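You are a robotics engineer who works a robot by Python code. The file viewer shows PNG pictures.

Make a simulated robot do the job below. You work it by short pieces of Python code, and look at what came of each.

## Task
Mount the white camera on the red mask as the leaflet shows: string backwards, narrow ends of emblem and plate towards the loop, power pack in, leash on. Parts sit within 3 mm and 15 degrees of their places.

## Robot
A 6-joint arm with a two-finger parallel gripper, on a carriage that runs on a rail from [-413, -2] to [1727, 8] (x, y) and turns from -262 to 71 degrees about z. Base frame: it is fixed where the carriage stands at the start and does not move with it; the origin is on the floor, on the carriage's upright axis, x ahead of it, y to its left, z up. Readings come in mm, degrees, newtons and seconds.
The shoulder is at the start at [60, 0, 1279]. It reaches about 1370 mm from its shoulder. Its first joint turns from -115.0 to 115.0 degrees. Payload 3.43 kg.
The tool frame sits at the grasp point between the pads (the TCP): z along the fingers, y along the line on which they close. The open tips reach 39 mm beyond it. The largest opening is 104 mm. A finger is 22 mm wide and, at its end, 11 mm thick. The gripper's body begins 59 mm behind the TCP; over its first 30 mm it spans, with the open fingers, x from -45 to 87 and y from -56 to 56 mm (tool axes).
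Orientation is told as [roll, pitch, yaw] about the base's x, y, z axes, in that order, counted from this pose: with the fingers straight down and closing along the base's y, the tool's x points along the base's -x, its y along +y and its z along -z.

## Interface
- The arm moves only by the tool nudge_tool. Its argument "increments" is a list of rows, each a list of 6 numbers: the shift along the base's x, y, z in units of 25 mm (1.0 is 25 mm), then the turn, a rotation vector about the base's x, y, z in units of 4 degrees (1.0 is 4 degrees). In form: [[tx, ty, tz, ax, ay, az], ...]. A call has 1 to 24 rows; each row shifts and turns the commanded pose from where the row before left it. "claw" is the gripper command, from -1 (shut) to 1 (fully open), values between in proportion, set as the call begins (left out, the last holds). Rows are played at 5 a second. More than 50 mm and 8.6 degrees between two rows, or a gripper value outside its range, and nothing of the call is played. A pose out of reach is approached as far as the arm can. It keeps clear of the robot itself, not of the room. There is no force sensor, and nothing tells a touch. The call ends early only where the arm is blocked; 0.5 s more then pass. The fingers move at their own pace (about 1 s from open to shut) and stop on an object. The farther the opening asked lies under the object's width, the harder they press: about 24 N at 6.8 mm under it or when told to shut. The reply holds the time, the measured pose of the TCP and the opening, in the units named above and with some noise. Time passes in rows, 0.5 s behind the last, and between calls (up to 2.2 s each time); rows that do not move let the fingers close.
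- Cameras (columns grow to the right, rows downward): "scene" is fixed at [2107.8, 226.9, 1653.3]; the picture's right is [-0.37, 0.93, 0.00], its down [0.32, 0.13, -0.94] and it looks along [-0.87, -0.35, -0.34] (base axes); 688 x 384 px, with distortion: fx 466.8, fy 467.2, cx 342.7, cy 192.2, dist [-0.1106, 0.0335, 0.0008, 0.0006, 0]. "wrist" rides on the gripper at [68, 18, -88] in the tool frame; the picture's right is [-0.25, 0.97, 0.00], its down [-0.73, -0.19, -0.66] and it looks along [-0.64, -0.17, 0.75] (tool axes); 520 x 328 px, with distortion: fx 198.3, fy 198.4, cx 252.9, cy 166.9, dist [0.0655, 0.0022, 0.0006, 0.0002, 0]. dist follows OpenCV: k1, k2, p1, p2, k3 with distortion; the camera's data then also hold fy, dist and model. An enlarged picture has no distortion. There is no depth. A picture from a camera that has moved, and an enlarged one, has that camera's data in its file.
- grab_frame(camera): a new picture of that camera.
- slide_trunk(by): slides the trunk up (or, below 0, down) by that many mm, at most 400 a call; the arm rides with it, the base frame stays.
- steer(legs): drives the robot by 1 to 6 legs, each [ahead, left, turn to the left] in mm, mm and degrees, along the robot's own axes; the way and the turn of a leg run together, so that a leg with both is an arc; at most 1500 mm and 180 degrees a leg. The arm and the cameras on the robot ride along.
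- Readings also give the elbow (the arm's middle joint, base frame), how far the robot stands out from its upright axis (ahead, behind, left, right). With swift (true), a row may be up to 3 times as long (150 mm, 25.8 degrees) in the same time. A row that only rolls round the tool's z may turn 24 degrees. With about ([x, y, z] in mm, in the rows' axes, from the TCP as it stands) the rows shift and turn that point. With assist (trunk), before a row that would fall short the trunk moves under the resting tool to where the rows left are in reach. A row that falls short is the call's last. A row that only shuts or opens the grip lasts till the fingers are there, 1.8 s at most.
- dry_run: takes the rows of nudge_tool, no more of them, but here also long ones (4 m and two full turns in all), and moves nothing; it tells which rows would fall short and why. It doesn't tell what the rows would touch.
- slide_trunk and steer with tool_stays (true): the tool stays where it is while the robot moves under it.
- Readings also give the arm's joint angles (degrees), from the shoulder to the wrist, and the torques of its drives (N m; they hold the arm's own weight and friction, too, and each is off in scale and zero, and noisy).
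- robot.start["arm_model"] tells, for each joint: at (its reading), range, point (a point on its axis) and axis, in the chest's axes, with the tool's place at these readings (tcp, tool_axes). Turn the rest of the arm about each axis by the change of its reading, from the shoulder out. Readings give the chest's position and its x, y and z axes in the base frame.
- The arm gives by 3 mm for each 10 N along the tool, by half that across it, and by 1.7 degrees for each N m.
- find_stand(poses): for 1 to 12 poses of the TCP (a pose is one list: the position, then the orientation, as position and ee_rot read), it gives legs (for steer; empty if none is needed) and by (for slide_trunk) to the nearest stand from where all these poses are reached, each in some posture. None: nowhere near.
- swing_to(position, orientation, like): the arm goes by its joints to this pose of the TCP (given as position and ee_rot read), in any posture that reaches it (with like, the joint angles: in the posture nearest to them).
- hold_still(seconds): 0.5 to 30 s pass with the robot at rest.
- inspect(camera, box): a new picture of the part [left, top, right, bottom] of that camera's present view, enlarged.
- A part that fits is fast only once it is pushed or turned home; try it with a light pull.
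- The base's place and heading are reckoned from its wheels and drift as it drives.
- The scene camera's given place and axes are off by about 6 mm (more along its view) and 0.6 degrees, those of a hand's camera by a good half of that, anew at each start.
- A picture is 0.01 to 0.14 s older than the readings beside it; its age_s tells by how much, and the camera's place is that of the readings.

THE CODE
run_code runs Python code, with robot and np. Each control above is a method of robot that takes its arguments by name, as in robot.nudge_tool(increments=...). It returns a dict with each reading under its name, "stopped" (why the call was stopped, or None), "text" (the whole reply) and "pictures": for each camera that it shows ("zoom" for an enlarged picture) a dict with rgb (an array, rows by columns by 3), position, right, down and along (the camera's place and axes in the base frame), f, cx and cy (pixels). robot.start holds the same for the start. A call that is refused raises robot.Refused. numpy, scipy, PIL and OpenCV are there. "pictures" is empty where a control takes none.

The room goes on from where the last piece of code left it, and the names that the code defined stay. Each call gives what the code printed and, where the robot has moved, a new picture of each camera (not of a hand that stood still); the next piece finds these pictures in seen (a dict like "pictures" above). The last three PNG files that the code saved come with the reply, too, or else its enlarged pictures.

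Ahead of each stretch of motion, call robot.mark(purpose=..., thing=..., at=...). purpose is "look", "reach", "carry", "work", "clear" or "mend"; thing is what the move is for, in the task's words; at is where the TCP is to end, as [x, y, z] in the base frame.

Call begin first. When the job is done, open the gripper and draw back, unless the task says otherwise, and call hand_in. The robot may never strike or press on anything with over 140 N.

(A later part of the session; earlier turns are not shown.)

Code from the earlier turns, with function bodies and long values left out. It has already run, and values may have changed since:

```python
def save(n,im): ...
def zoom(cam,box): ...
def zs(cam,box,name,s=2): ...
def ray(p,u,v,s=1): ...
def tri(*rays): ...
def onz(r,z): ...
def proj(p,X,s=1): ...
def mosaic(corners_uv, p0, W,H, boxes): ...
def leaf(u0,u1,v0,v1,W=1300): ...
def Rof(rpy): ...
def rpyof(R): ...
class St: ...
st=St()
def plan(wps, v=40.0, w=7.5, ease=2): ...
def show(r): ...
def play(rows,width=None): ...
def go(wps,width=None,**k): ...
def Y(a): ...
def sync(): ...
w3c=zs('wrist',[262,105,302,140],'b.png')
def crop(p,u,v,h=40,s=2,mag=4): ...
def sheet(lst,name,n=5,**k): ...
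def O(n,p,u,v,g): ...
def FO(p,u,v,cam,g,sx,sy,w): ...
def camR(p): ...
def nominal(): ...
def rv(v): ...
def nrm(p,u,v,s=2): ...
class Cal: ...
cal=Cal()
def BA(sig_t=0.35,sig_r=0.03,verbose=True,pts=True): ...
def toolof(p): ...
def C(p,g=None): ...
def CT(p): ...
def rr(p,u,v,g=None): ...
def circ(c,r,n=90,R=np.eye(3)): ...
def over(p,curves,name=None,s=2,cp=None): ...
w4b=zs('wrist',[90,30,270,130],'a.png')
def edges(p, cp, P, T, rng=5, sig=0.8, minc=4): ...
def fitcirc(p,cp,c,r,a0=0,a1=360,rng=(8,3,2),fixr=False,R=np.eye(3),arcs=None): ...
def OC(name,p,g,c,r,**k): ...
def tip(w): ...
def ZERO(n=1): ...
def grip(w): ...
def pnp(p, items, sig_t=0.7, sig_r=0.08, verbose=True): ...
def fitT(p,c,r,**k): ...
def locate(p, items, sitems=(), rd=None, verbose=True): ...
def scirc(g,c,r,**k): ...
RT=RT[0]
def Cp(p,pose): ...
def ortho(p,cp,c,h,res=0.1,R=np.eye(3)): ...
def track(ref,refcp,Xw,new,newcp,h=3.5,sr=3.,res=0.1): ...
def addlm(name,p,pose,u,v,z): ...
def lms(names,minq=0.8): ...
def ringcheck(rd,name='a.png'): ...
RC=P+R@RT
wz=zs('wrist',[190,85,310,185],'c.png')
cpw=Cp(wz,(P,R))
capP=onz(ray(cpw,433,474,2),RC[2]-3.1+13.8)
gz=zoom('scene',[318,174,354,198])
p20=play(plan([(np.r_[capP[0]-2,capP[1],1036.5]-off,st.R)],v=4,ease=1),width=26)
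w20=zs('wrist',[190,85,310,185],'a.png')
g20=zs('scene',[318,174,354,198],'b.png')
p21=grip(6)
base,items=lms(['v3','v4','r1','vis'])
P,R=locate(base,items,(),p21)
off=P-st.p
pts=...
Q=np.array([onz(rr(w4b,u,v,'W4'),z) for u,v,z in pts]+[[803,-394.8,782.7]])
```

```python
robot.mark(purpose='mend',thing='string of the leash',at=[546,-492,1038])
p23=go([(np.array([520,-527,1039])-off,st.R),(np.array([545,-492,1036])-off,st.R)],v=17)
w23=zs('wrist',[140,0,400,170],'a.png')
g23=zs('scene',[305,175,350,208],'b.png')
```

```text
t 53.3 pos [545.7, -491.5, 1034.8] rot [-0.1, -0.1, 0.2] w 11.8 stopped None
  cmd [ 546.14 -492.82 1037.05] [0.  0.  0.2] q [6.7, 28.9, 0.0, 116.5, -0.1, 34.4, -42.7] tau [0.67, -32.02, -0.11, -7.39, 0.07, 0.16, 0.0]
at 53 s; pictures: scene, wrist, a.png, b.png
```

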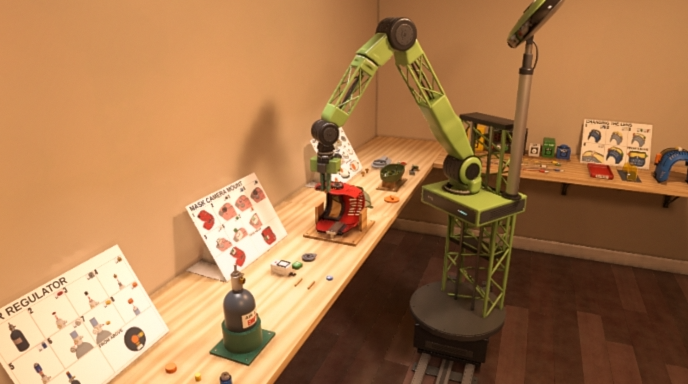

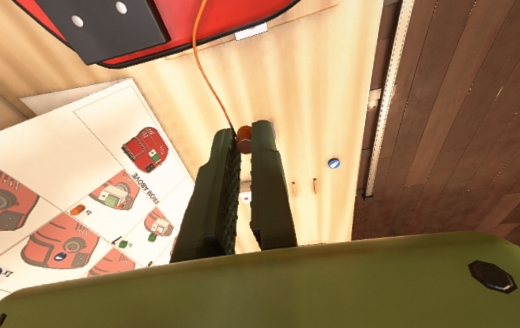

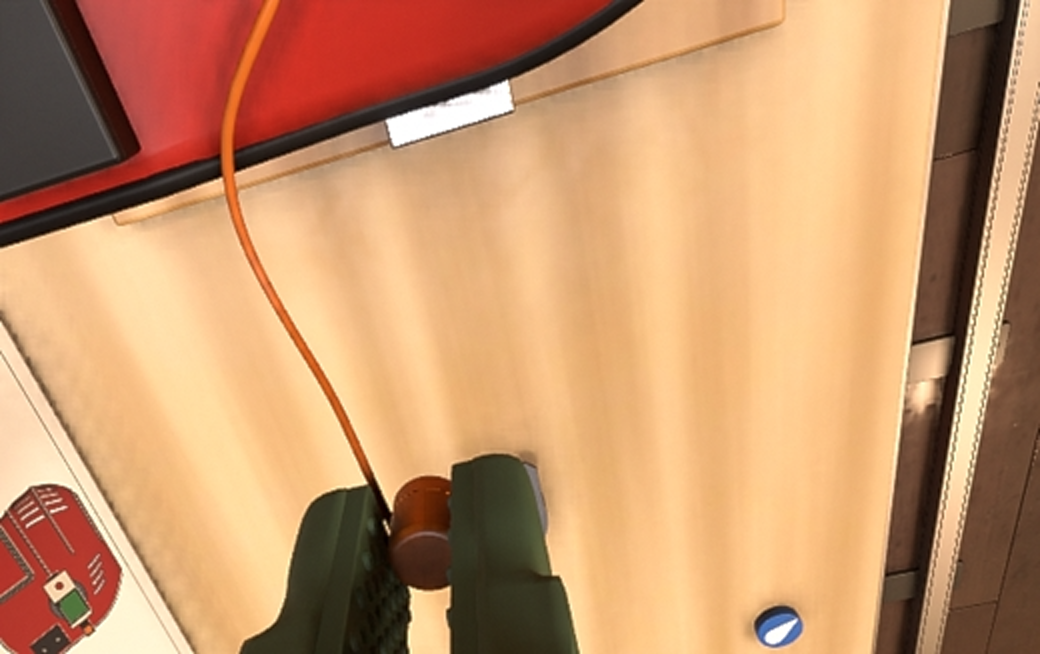

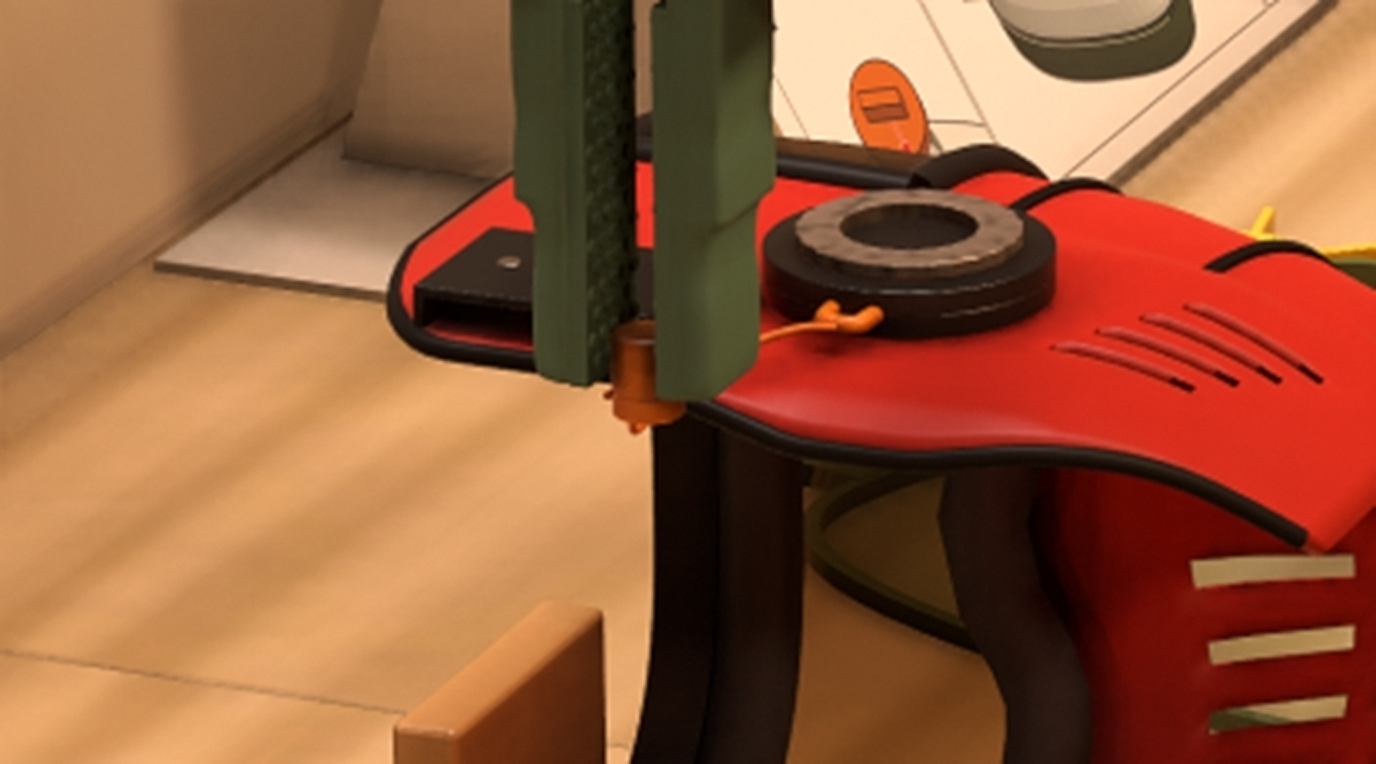

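```python
robot.mark(purpose='carry',thing='orange leash cap',at=[479,-540,1030])
p24=go([(np.array([520,-503,1035])-off,st.R),(np.array([503,-528,1036])-off,st.R),(np.array([479,-540,1035])-off,st.R)],v=12)
w24=zs('wrist',[180,50,380,200],'a.png')
g24=zs('scene',[310,176,346,204],'b.png')
```

```text
t 55.6 pos [477.5, -540.1, 1035.7] rot [-0.1, -0.1, 0.2] w 11.8 stopped None
  cmd [ 480.14 -540.82 1036.05] [0.  0.  0.2] q [13.8, 28.3, 0.0, 117.9, 0.0, 33.6, -49.9] tau [0.17, -32.02, 0.4, -7.28, -0.14, 0.15, 0.07]
at 56 s; pictures: scene, wrist, a.png, b.png
```

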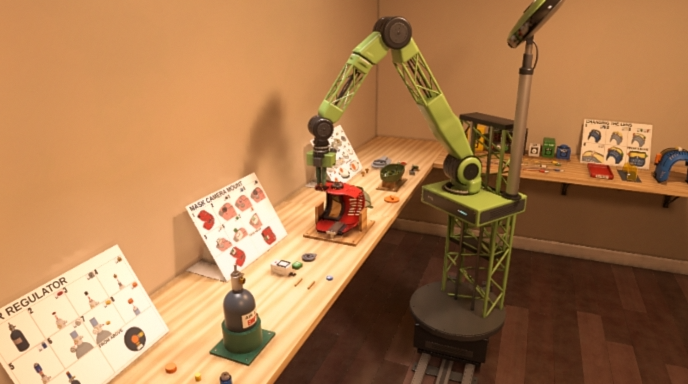

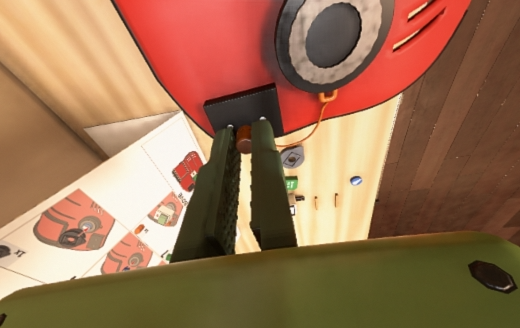

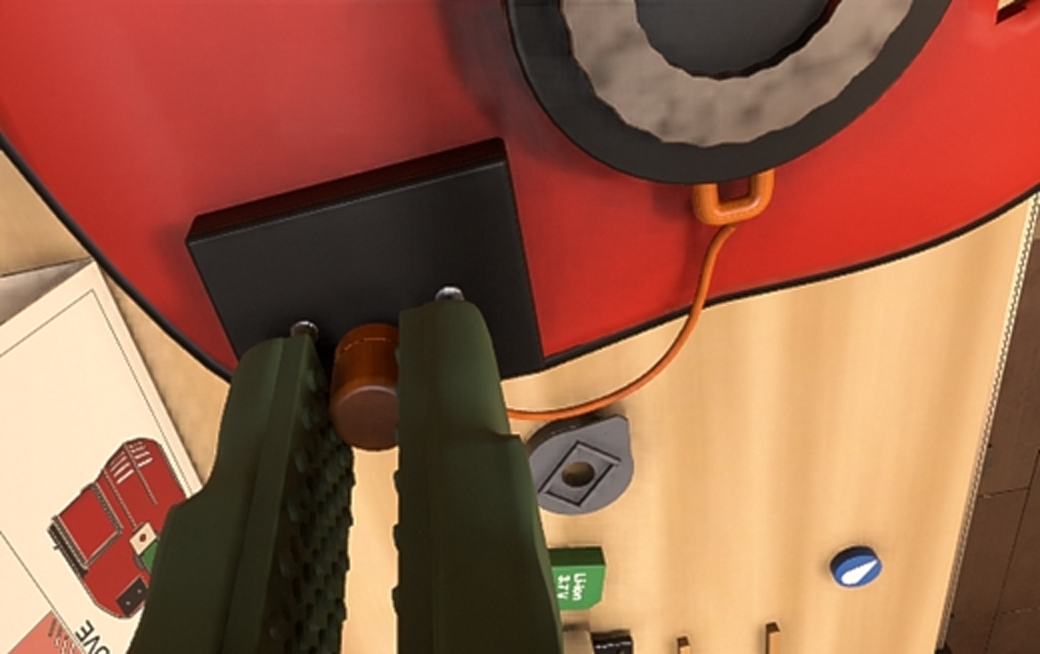

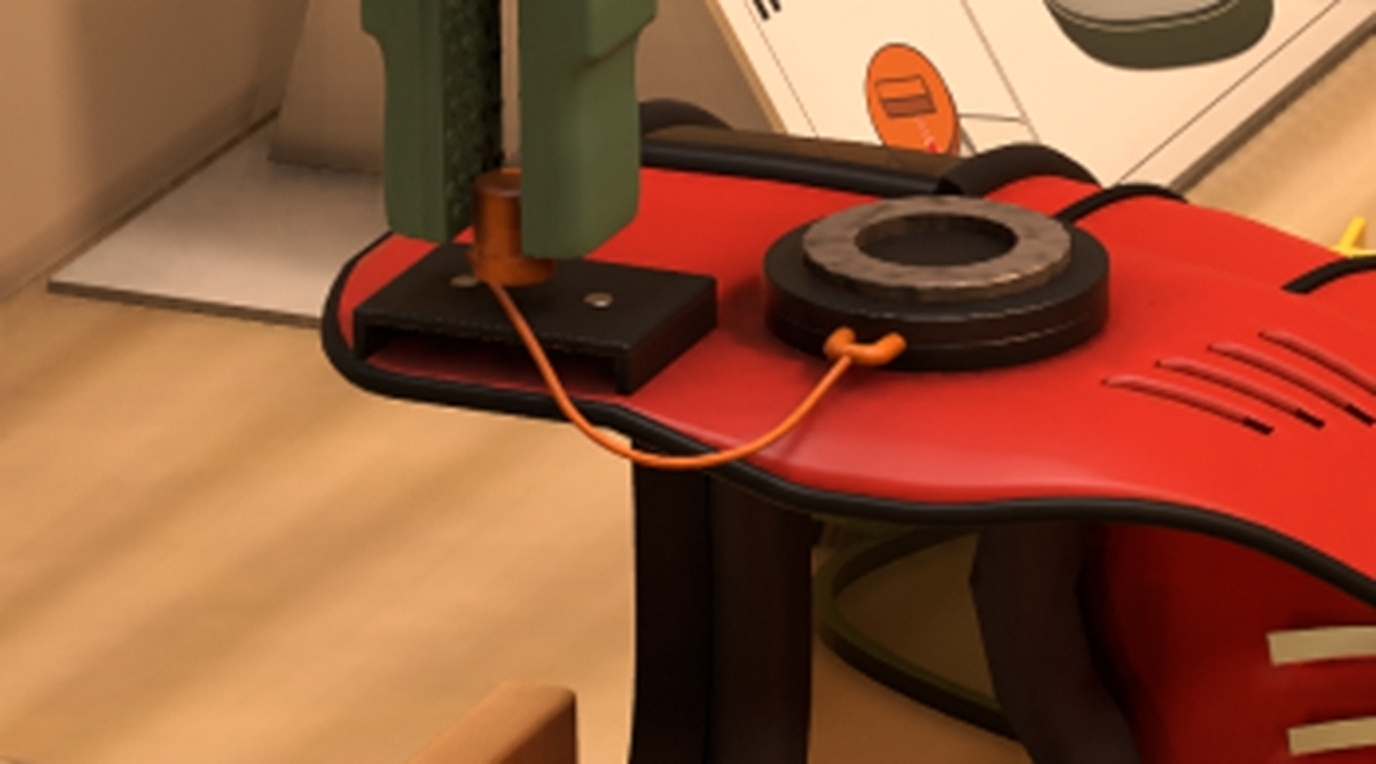

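```python
P,R=locate(w24,[(w24,'hc1',188,240),(w24,'hc2',503,158)],(),p24)
cT=onz(ray(CT(w24),367,415,2),15.5); print('cap in tool',cT,P+R@cT)
print(tri(ray(Cp(w24,(P,R)),368,415,2),rr(g24,513,181)))
go([(st.p+[-0.5,0,1030.0-P[2]],st.R)],v=3,ease=1)
robot.mark(purpose='clear',thing='orange leash cap',at=[478,-540,1060])
p25=grip(20)
w25=zs('wrist',[200,80,320,180],'a.png')
g25=zs('scene',[310,176,346,204],'b.png')
```

```text
locate [ 477.31 -540.2  1035.88] d [-0.44  0.26  0.18  0.    0.   -0.  ] res [-0.4  0.   0.4 -0.1] sd [0.21 0.15 0.47]
cap in tool [ 0.48 -0.91 15.5 ] [ 476.86 -541.14 1020.39]
(array([ 477.08, -540.85, 1019.88]), [0.29, 0.29])
t 56.4 pos [478.1, -540.3, 1030.0] rot [-0.3, 0.0, 0.1] w 11.8 stopped None
  cmd [ 479.64 -540.82 1030.16] [0.  0.  0.2] q [13.7, 28.6, 0.0, 118.2, -0.1, 32.9, -49.8] tau [-0.45, -28.73, 0.13, -4.32, 0.11, 1.58, -0.03]
t 57.0 pos [477.5, -539.2, 1029.0] rot [0.1, 0.0, 0.2] w 20.2 stopped None
  cmd [ 479.64 -540.82 1030.16] [0.  0.  0.2] q [13.8, 28.8, 0.0, 118.2, 0.1, 33.1, -50.0] tau [0.71, -32.09, 0.24, -7.22, 0.05, 0.19, -0.04]
at 57 s; pictures: scene, wrist, a.png, b.png
```

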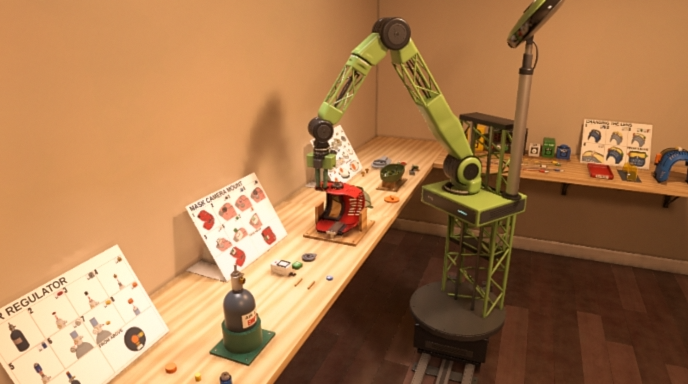

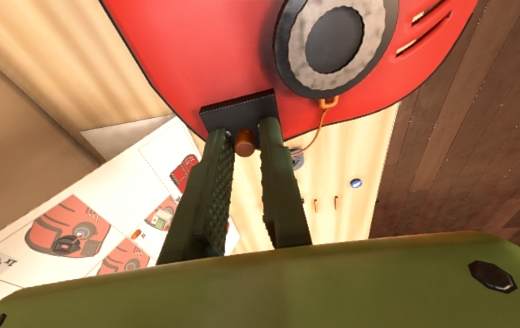

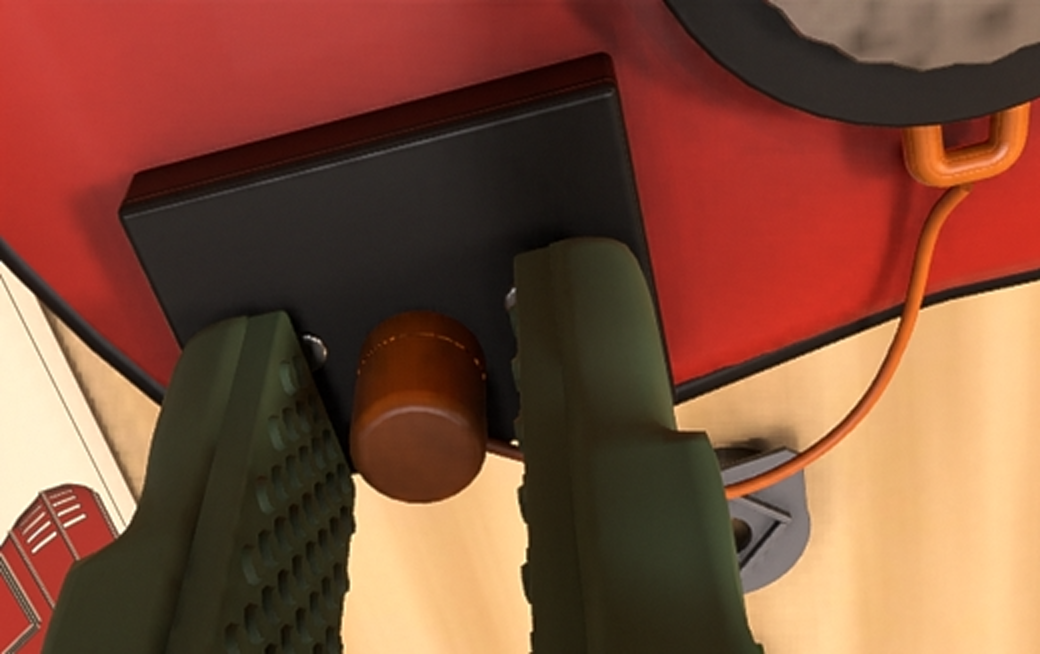

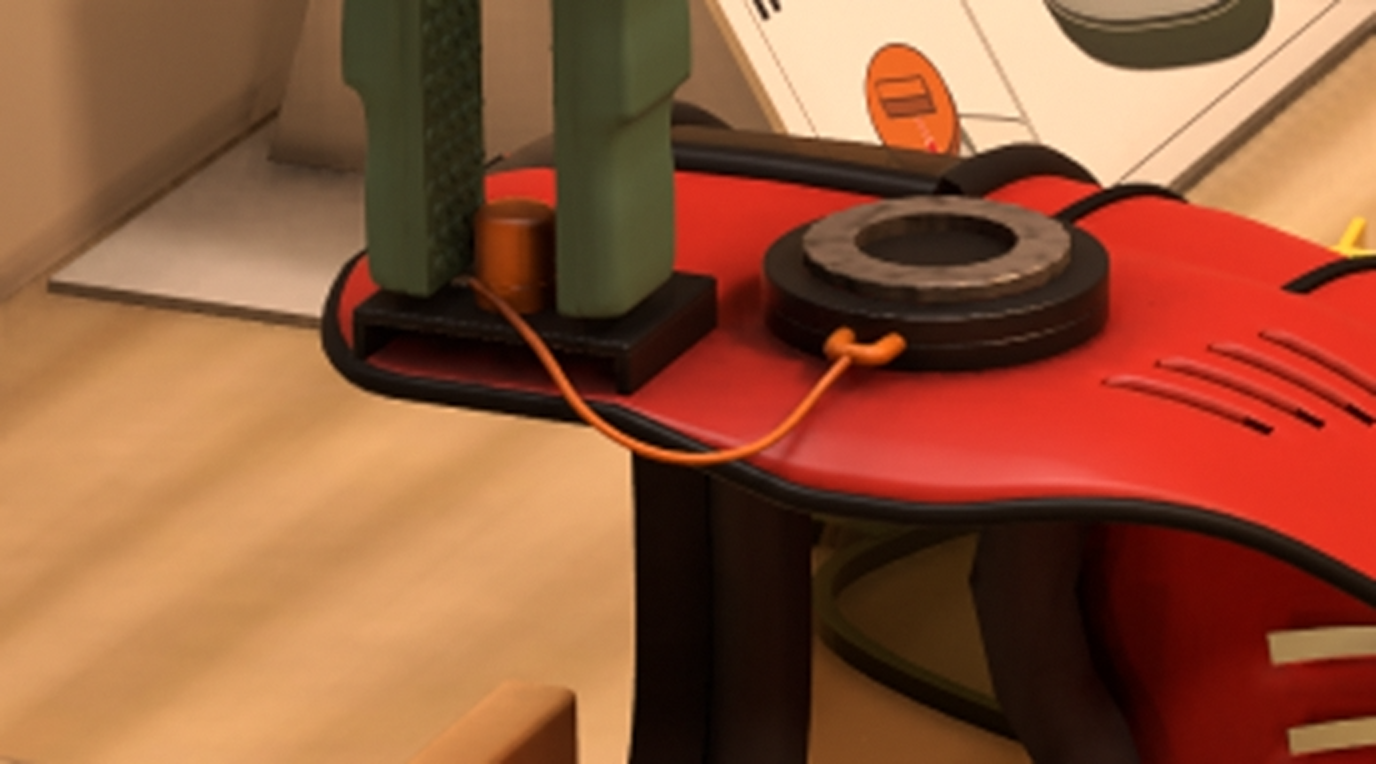

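```python
capH=tri(rr(w25,419,452),rr(g25,516,212)); print('cap on holder',capH)
ze=cal.X['etip'][2]
e1=fitcirc(w3c,C(w3c,'W3'),[793.4,-369,ze-0.2],11.5,rng=(8,3,2)); e2=fitcirc(w4b,C(w4b,'W4'),[793.4,-369,ze-0.2],11.5,rng=(4,2,2)); print(e1,e2)
for p,g,a,b in ((w3c,'W3',(673,206),(571,380)),(w4b,'W4',(816,254),(868,378))):
    d=onz(rr(p,*a,g),ze)-onz(rr(p,*b,g),ze); print(np.degrees(np.arctan2(d[1],d[0])))
EM=(e1[0]+e2[0])/2; d=cal.X['etip']-EM; aE=float(np.degrees(np.arctan2(d[1],d[0]))); print(EM,aE)
rows=plan([(st.p+[0,0,24],Y(0.2)),([550,-510,1065],Y(22)),([710,-410,950],Y(85)),(np.r_[EM[:2],865],Y(aE-6)),(np.r_[EM[:2],832]+[1,-0.8,0],Y(aE))],v=38,w=8.2,ease=2)
d=robot.dry_run(increments=rows)['text']; print(len(rows),d)
if 'every row' in d:
    robot.mark(purpose='reach',thing='blue emblem',at=[EM[0],EM[1],809])
    play(rows[:3])
    p26=play(rows[3:],width=31)
    w26=zs('wrist',[200,80,310,170],'a.png')
    g26=zs('scene',[314,262,346,286],'b.png')
    print(toolof(w26)[0])
```

```text
cap on holder (array([ 477.94, -539.72, 1015.22]), [0.04, 0.04])
(array([ 793.7 , -369.16,  788.79]), np.float64(11.672075766154533), 0.6357313678325458, 106) (array([ 793.81, -369.13,  788.79]), np.float64(11.837383364218322), 0.3012255403161155, 117)
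128.92320060512125
128.75449054567468
[ 793.76 -369.15  788.79] 128.20072552915653
19 every row is in reach
t 58.1 pos [511.5, -526.1, 1057.5] rot [0.1, 0.1, 10.8] w 20.2 stopped None
  cmd [ 513.92 -525.8  1059.44] [ 0.    0.   10.82] q [10.7, 27.6, 0.0, 115.3, 0.0, 37.3, -57.4] tau [-0.05, -32.0, 0.14, -7.87, -0.04, 0.01, 0.03]
t 61.8 pos [792.8, -368.3, 830.0] rot [0.3, 0.1, 128.4] w 30.9 stopped None
  cmd [ 794.76 -369.95  832.  ] [  0.    0.  128.2] q [-11.8, 50.0, 0.0, 101.9, -0.5, 28.1, -152.0] tau [0.2, -43.45, 0.08, -6.18, 0.11, -0.07, 0.03]
[ 793.02 -369.01  831.3 ]
at 62 s; pictures: scene, wrist, a.png, b.png
```

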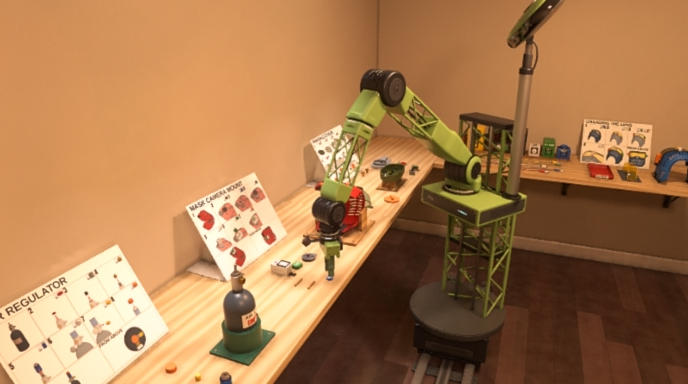

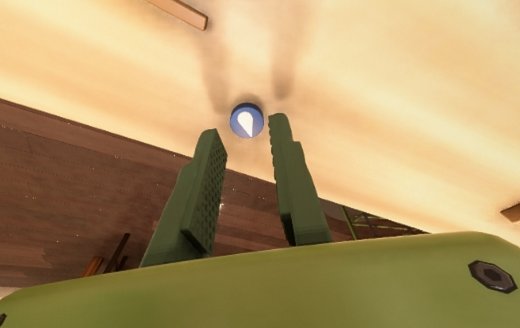

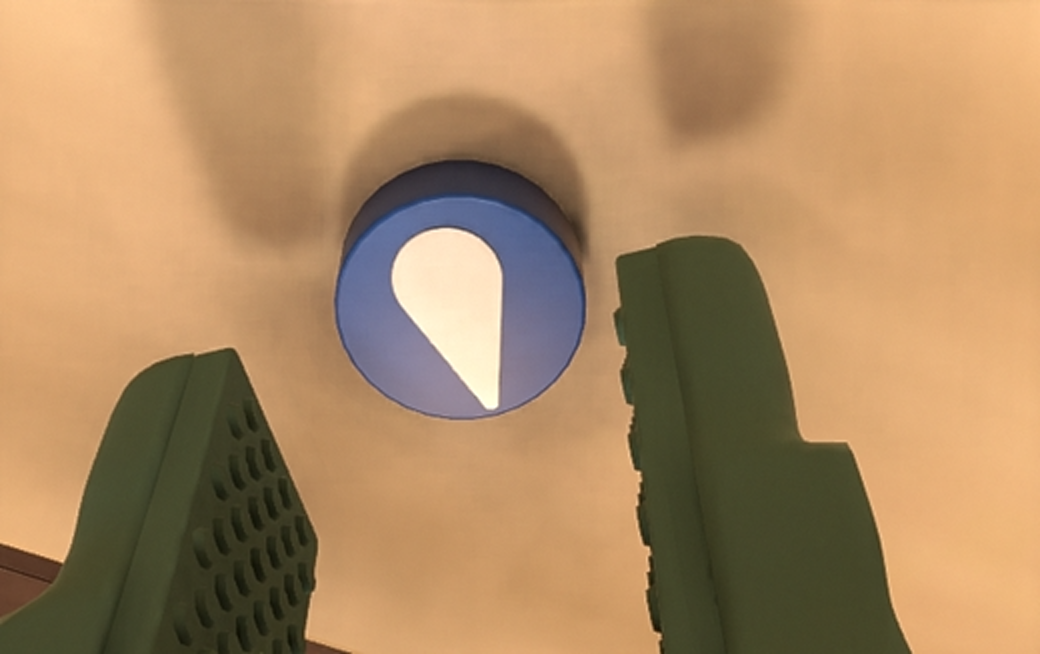

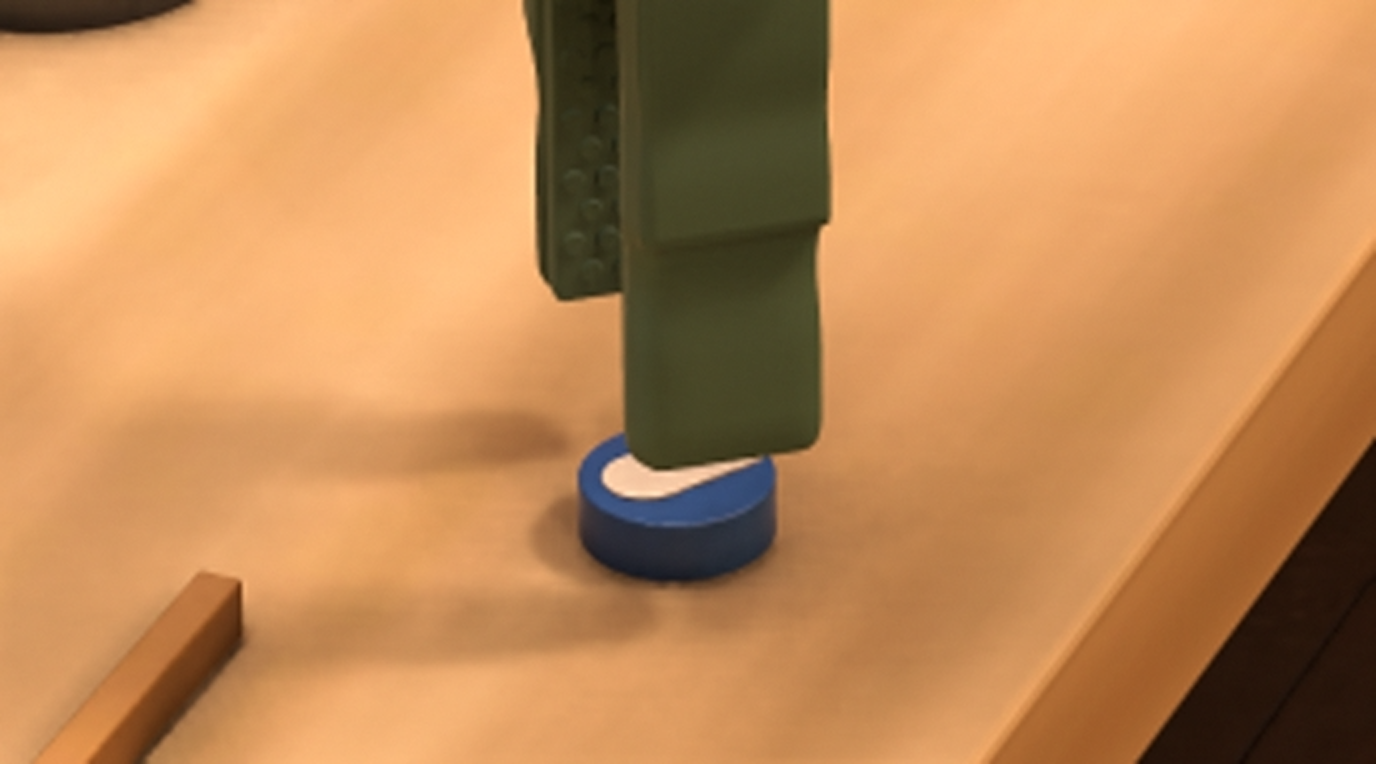

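```python
def FT(sx,sy,w): return np.array([sx*10.7,sy*(w/2+0.8),tip(w)])
c=fitcirc(w26,C(w26),EM,11.75,rng=(8,3,2)); print(c); uv=proj(C(w26),c[0],2)[0]
P,R=locate(w26,[(w26,EM,*uv),(w26,'etip',490,403)],[(g26,FT(1,1,30.9),561,300)],p26)
print('table z from scene',[fitcirc(g26,C(g26),[EM[0],EM[1],z],11.75,arcs=[(-40,90)],rng=(4,2),fixr=True)[0] for z in (779.8,780.3)])
tgt=np.r_[EM[:2],808.7]
p27=go([(st.p+tgt-P,st.R)],v=11)
w27=zs('wrist',[200,95,300,175],'a.png'); g27=zs('scene',[314,262,346,286],'b.png')
tp,tR=toolof(w27); c=fitcirc(w27,C(w27),EM,11.75,rng=(8,3,2),arcs=[(30,210),(250,360)]); print(c); uv=proj(C(w27),c[0],2)[0]
P,R=locate(w27,[(w27,EM,*uv)],[],p27)
cur=[np.array([P+R@FT(sx,sy,30.9) for sx in (-1,1)]) for sy in (-1,1)]+[np.array([P+R@(FT(sx,-1,30.9)+[0,-10,0]) for sx in (-1,1)])]
over(g27,cur,'b.png');
```

```text
(array([ 793.02, -369.3 ,  788.79]), np.float64(11.82302367266985), 0.23871910651158734, 113)
locate [ 793.84 -368.57  830.71] d [ 0.93  0.09  0.06  0.02 -0.    0.01] res [ 0.8  0.3 -0.7  1.1  1.7 -1.1] sd [0.15 0.16 0.24]
table z from scene [array([ 793.53, -370.14,  779.8 ]), array([ 794.29, -369.8 ,  780.3 ])]
t 63.1 pos [794.6, -369.9, 808.0] rot [0.3, 0.1, 128.3] w 30.9 stopped None
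  cmd [ 794.67 -370.53  809.99] [  0.    0.  128.2] q [-11.8, 51.6, 0.0, 101.9, -0.5, 26.5, -151.9] tau [0.08, -44.94, 0.3, -6.15, -0.07, 0.1, 0.03]
(array([ 793.97, -370.3 ,  788.79]), np.float64(11.613170474544182), 0.25163995369052483, 145)
locate [ 794.15 -369.04  808.2 ] d [-0.23  0.71  0.5   0.    0.   -0.  ] res [-0.   0.3] sd [0.22 0.39 0.59]
at 63 s; pictures: scene, wrist, a.png, b.png
```

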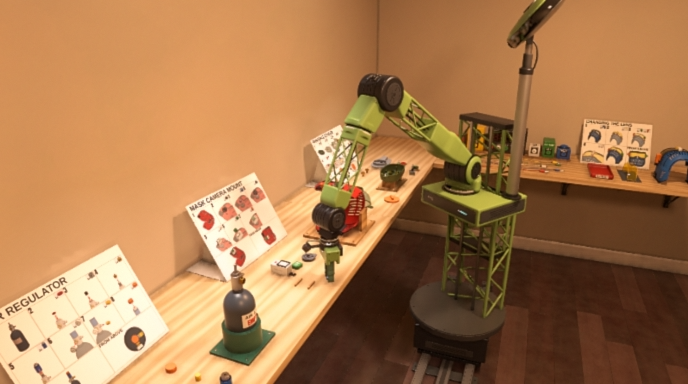

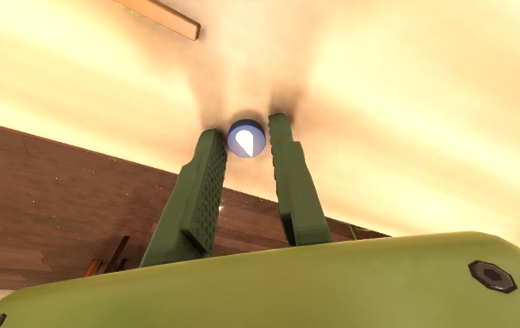

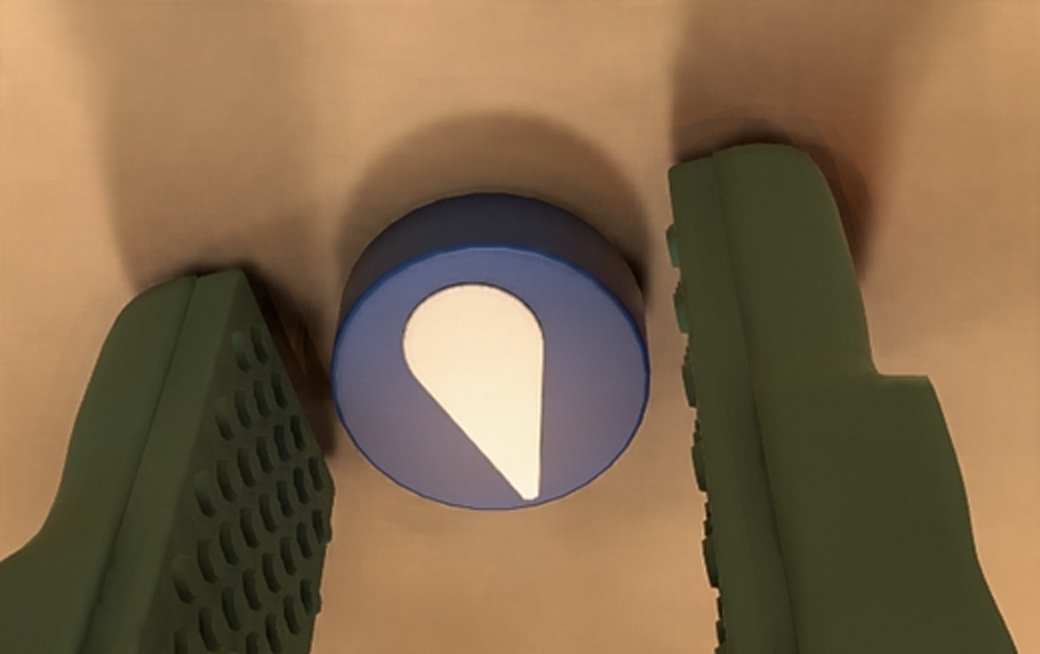

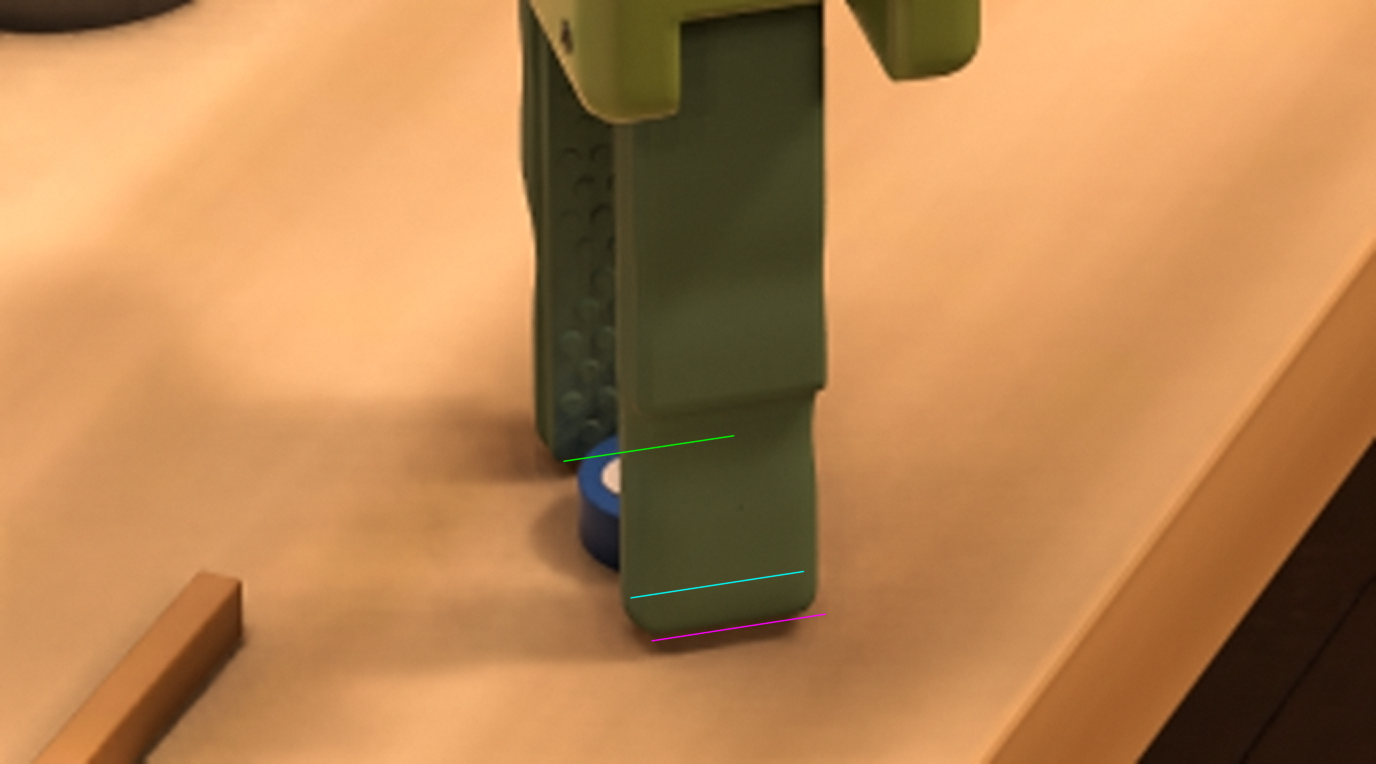

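```python
p28=grip(17.8)
w28=zs('wrist',[210,105,290,170],'c.png')
ET=fitT(w28,[0,0,19.4],11.7,rng=(10,3,2),arcs=[(-70,70),(120,240)]); print(ET); ET=ET[0]
tgt=np.r_[RC[:2],1001.6+28.1]+[ET[0],-ET[1],0]; print(tgt)
rows=plan([(st.p+[0,0,14],st.R),(st.p+[-8,-6,55],Y(aE-10)),([680,-425,985],Y(70)),([540,-478,1062],Y(20)),([462,-488,1056],Y(2)),(tgt+[2,-0.5,10],Y(0.2))],v=30,w=8.2,ease=3)
d=robot.dry_run(increments=rows)['text']; print(len(rows),d)
if 'every row' in d and 22<p28['gripper_width']<25 and len(rows)<=24:
    robot.mark(purpose='carry',thing='blue emblem',at=list(tgt))
    p29=play(rows)
    w29=zs('wrist',[190,70,310,180],'a.png')
    g29=zs('scene',[318,174,354,198],'b.png')
```

```text
t 64.2 pos [794.5, -369.8, 808.2] rot [0.3, 0.2, 128.3] w 23.7 stopped None
  cmd [ 794.67 -370.53  809.99] [  0.    0.  128.2] q [-11.8, 51.5, 0.0, 101.9, -0.5, 26.5, -151.9] tau [0.43, -44.51, 0.29, -5.85, -0.06, 0.03, 0.01]
(array([-0.09,  0.02, 19.4 ]), np.float64(11.806550412873044), 0.2964183680545283, 107)
[ 438.21 -487.96 1029.7 ]
21 every row is in reach
t 68.9 pos [438.8, -487.5, 1038.1] rot [0.1, -0.1, 0.2] w 23.7 stopped None
  cmd [ 440.21 -488.46 1039.7 ] [0.  0.  0.2] q [13.4, 24.5, 0.0, 125.7, 0.4, 29.8, -49.8] tau [0.13, -28.29, 0.21, -6.62, -0.07, 0.08, 0.03]
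at 69 s; pictures: scene, wrist, c.png, a.png, b.png
```

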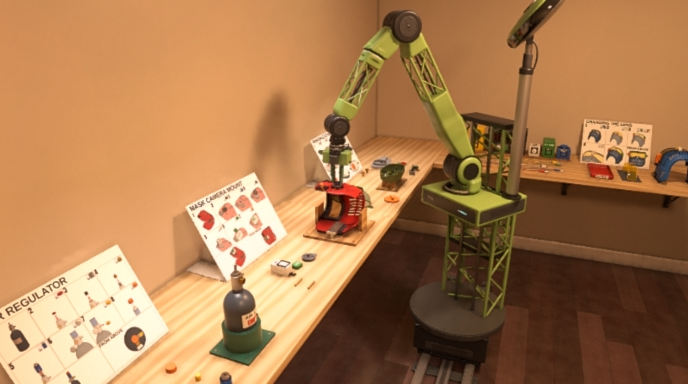

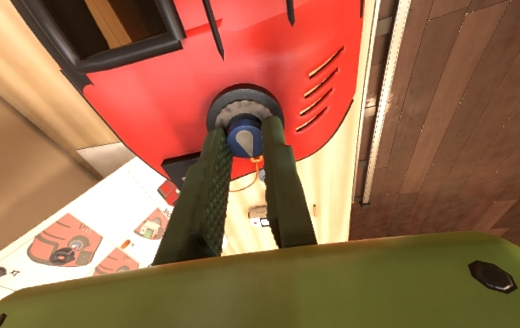

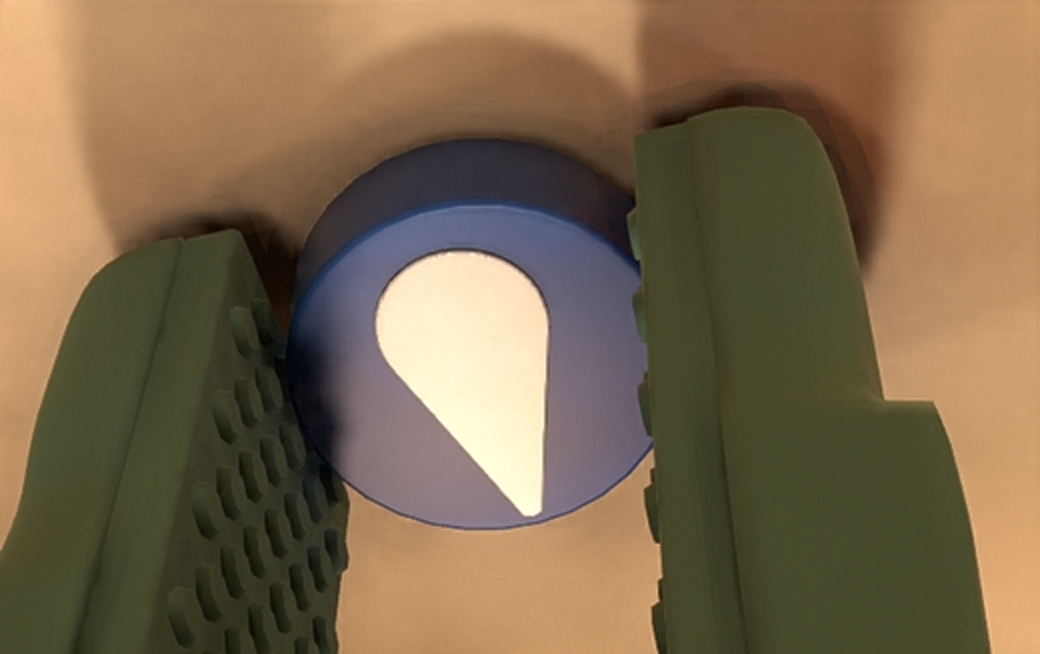

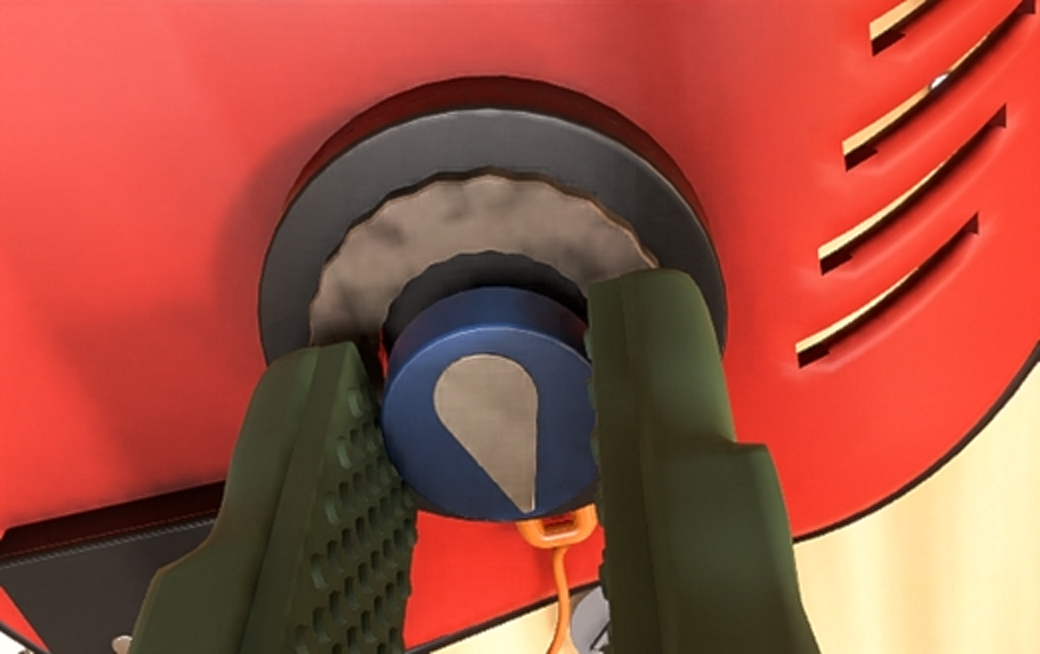

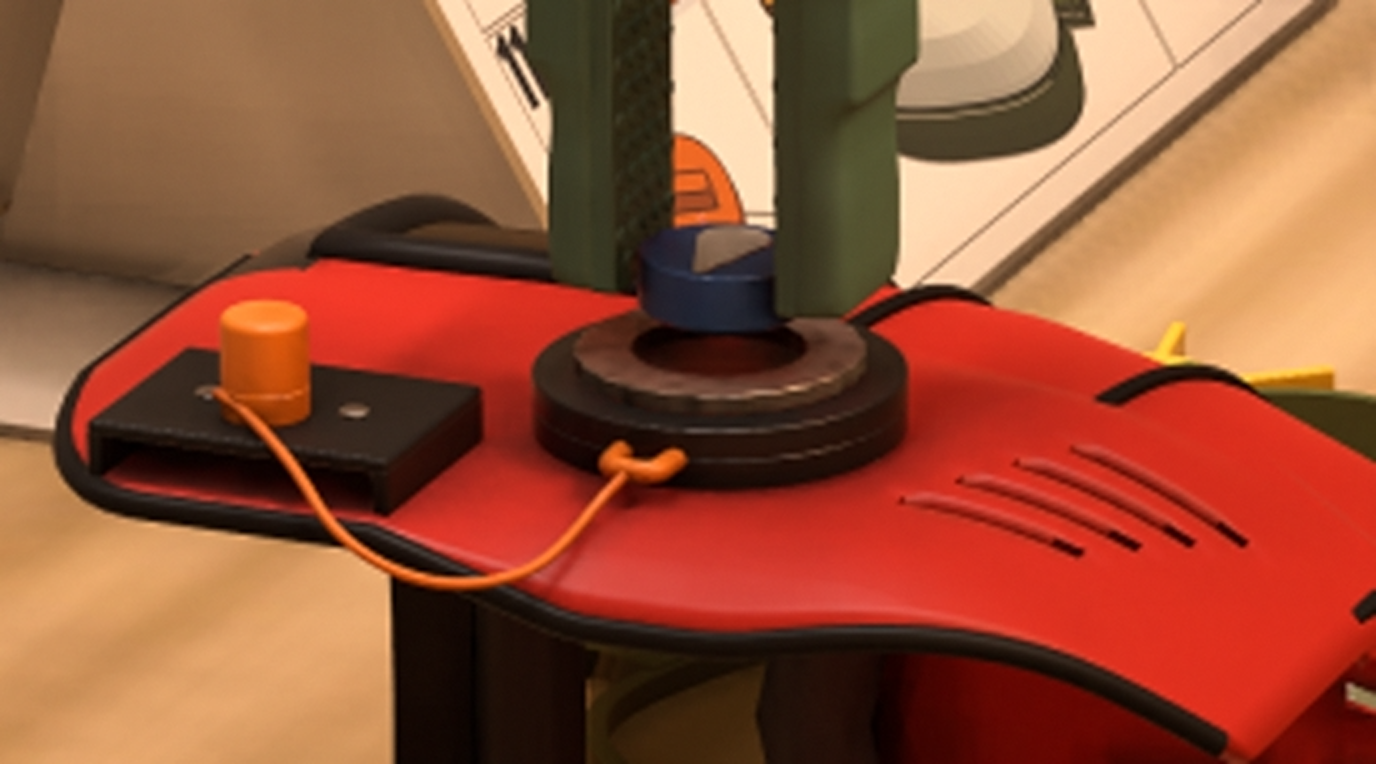

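```python
def embcheck(rd,name='a.png',name2='b.png'):
    base,items=lms(['v3','v4','r1','vis'])
    wz=zoom('wrist',[190,75,310,180]); a=fitT(wz,ET,11.8,rng=(3,2),arcs=[(-70,70),(120,240)]); T=a[0]; print('in hand',a)
    g=zoom('scene',[320,176,350,196]); P,R=locate(base,items,(),rd,verbose=False)
    a=fitcirc(g,C(g),P+R@T,11.8,arcs=[(-75,50),(150,270)],rng=(5,3,2),fixr=True); uv=proj(C(g),a[0],2)[0]
    P,R=locate(base,items,[(g,T,*uv)],rd)
    cpw=Cp(wz,(P,R)); rc=fitcirc(wz,cpw,RC,20.3,arcs=[(125,240)],rng=(3,2),fixr=True); rs=fitcirc(g,C(g),RC,20.3,arcs=[(-70,130)],rng=(3,2),fixr=True)
    print('ring by wrist',rc,'by scene',rs)
    print('emblem-ring',P+R@T-RC,'bottom z',(P+R@T)[2]-8.7)
    cur=[circ(P+R@T,11.8),circ(P+R@(T+[0,0,8.7]),11.8),circ(RC,12.35),circ(RC,20.3)]
    over(g,cur,name); over(wz,cur,name2,cp=cpw); return P,R,P+R@T-RC
P,R,dv=embcheck(p29)
```

```text
in hand (array([-0.25,  0.28, 19.4 ]), np.float64(11.979331261779919), 0.20455424878589187, 99)
locate [ 438.29 -487.25 1038.61] d [-0.31 -0.54  0.    0.01  0.01 -0.01] res [ 0.7  0.2  0.2  0.1  0.2 -0.6 -0.7 -0.   1.1 -0.4] sd [0.1  0.11 0.19]
ring by wrist (array([ 438.22, -487.91, 1004.47]), 20.3, 0.7115829391999484, 58) by scene (array([ 439.36, -487.42, 1004.47]), 20.3, 0.2739004414477655, 100)
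emblem-ring [ 0.27  1.01 14.74] bottom z 1010.5151120979456
at 69 s; pictures: a.png, b.png
```

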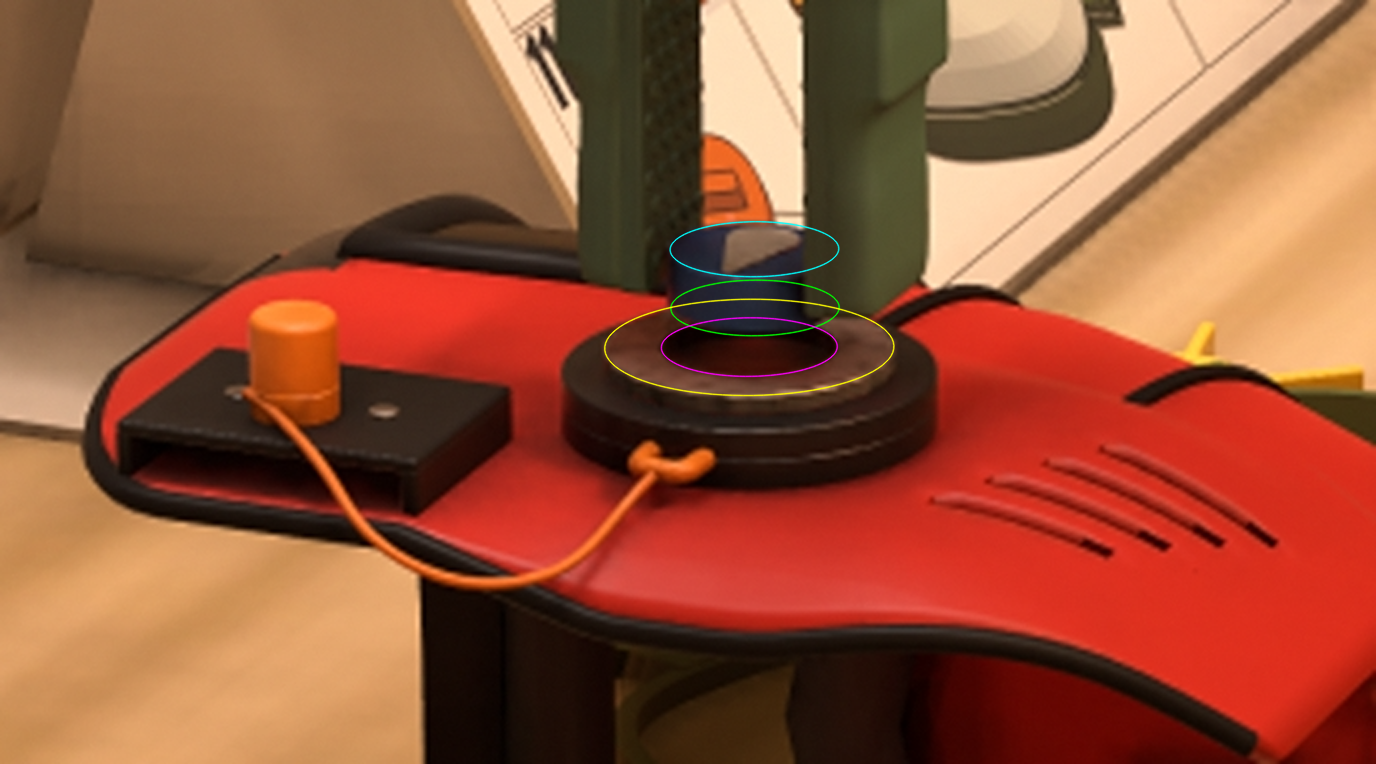

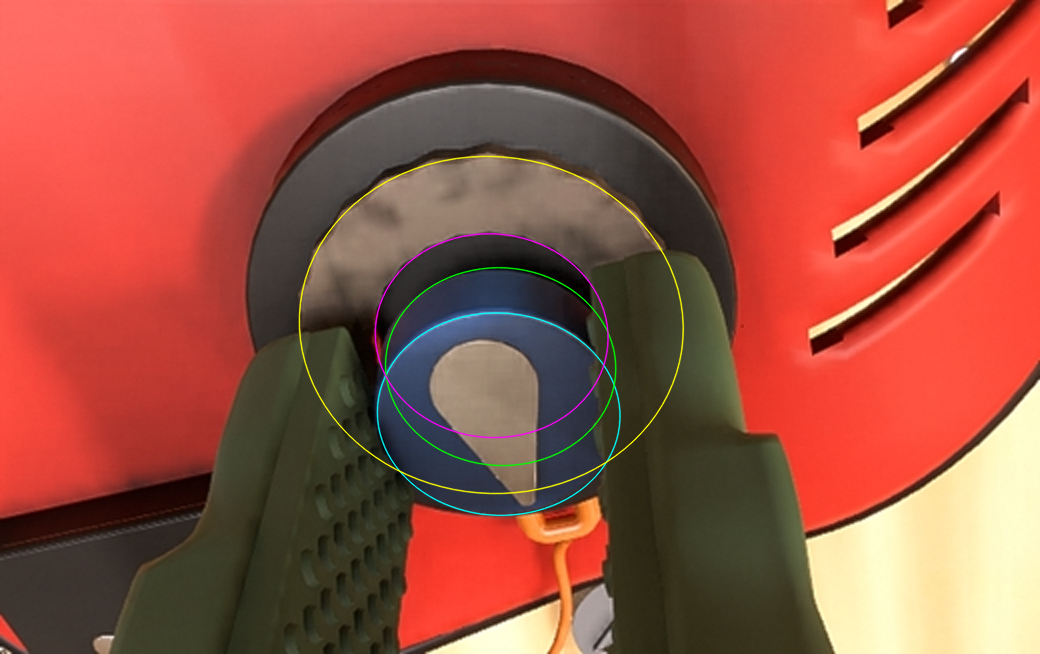

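```python
p30=go([(st.p+[-0.2,-0.8,-5.0],st.R)],v=4,ease=1)
P,R,dv=embcheck(p30)
```

```text
t 69.9 pos [437.6, -489.2, 1031.9] rot [0.1, -0.1, 0.2] w 23.7 stopped None
  cmd [ 440.01 -489.26 1034.7 ] [0.  0.  0.2] q [13.5, 25.0, 0.0, 125.9, 0.4, 29.1, -50.0] tau [0.57, -29.43, 0.24, -6.4, 0.01, -0.07, 0.0]
in hand (array([-0.03,  0.21, 19.4 ]), np.float64(11.80331816352873), 0.33352354953708635, 125)
locate [ 437.93 -488.77 1032.44] d [-0.08  0.29 -0.27 -0.    0.   -0.01] res [-0.   0.8  0.1  0.8 -0.2 -0.4 -1.1 -0.2 -2.1 -1.3] sd [0.1  0.1  0.19]
ring by wrist (array([ 438.2 , -487.87, 1004.47]), 20.3, 0.661798208130878, 57) by scene (array([ 439.46, -487.24, 1004.47]), 20.3, 0.2996088811678056, 94)
emblem-ring [-0.31 -0.58  8.57] bottom z 1004.3453549485504
at 70 s; pictures: scene, wrist, a.png, b.png
```

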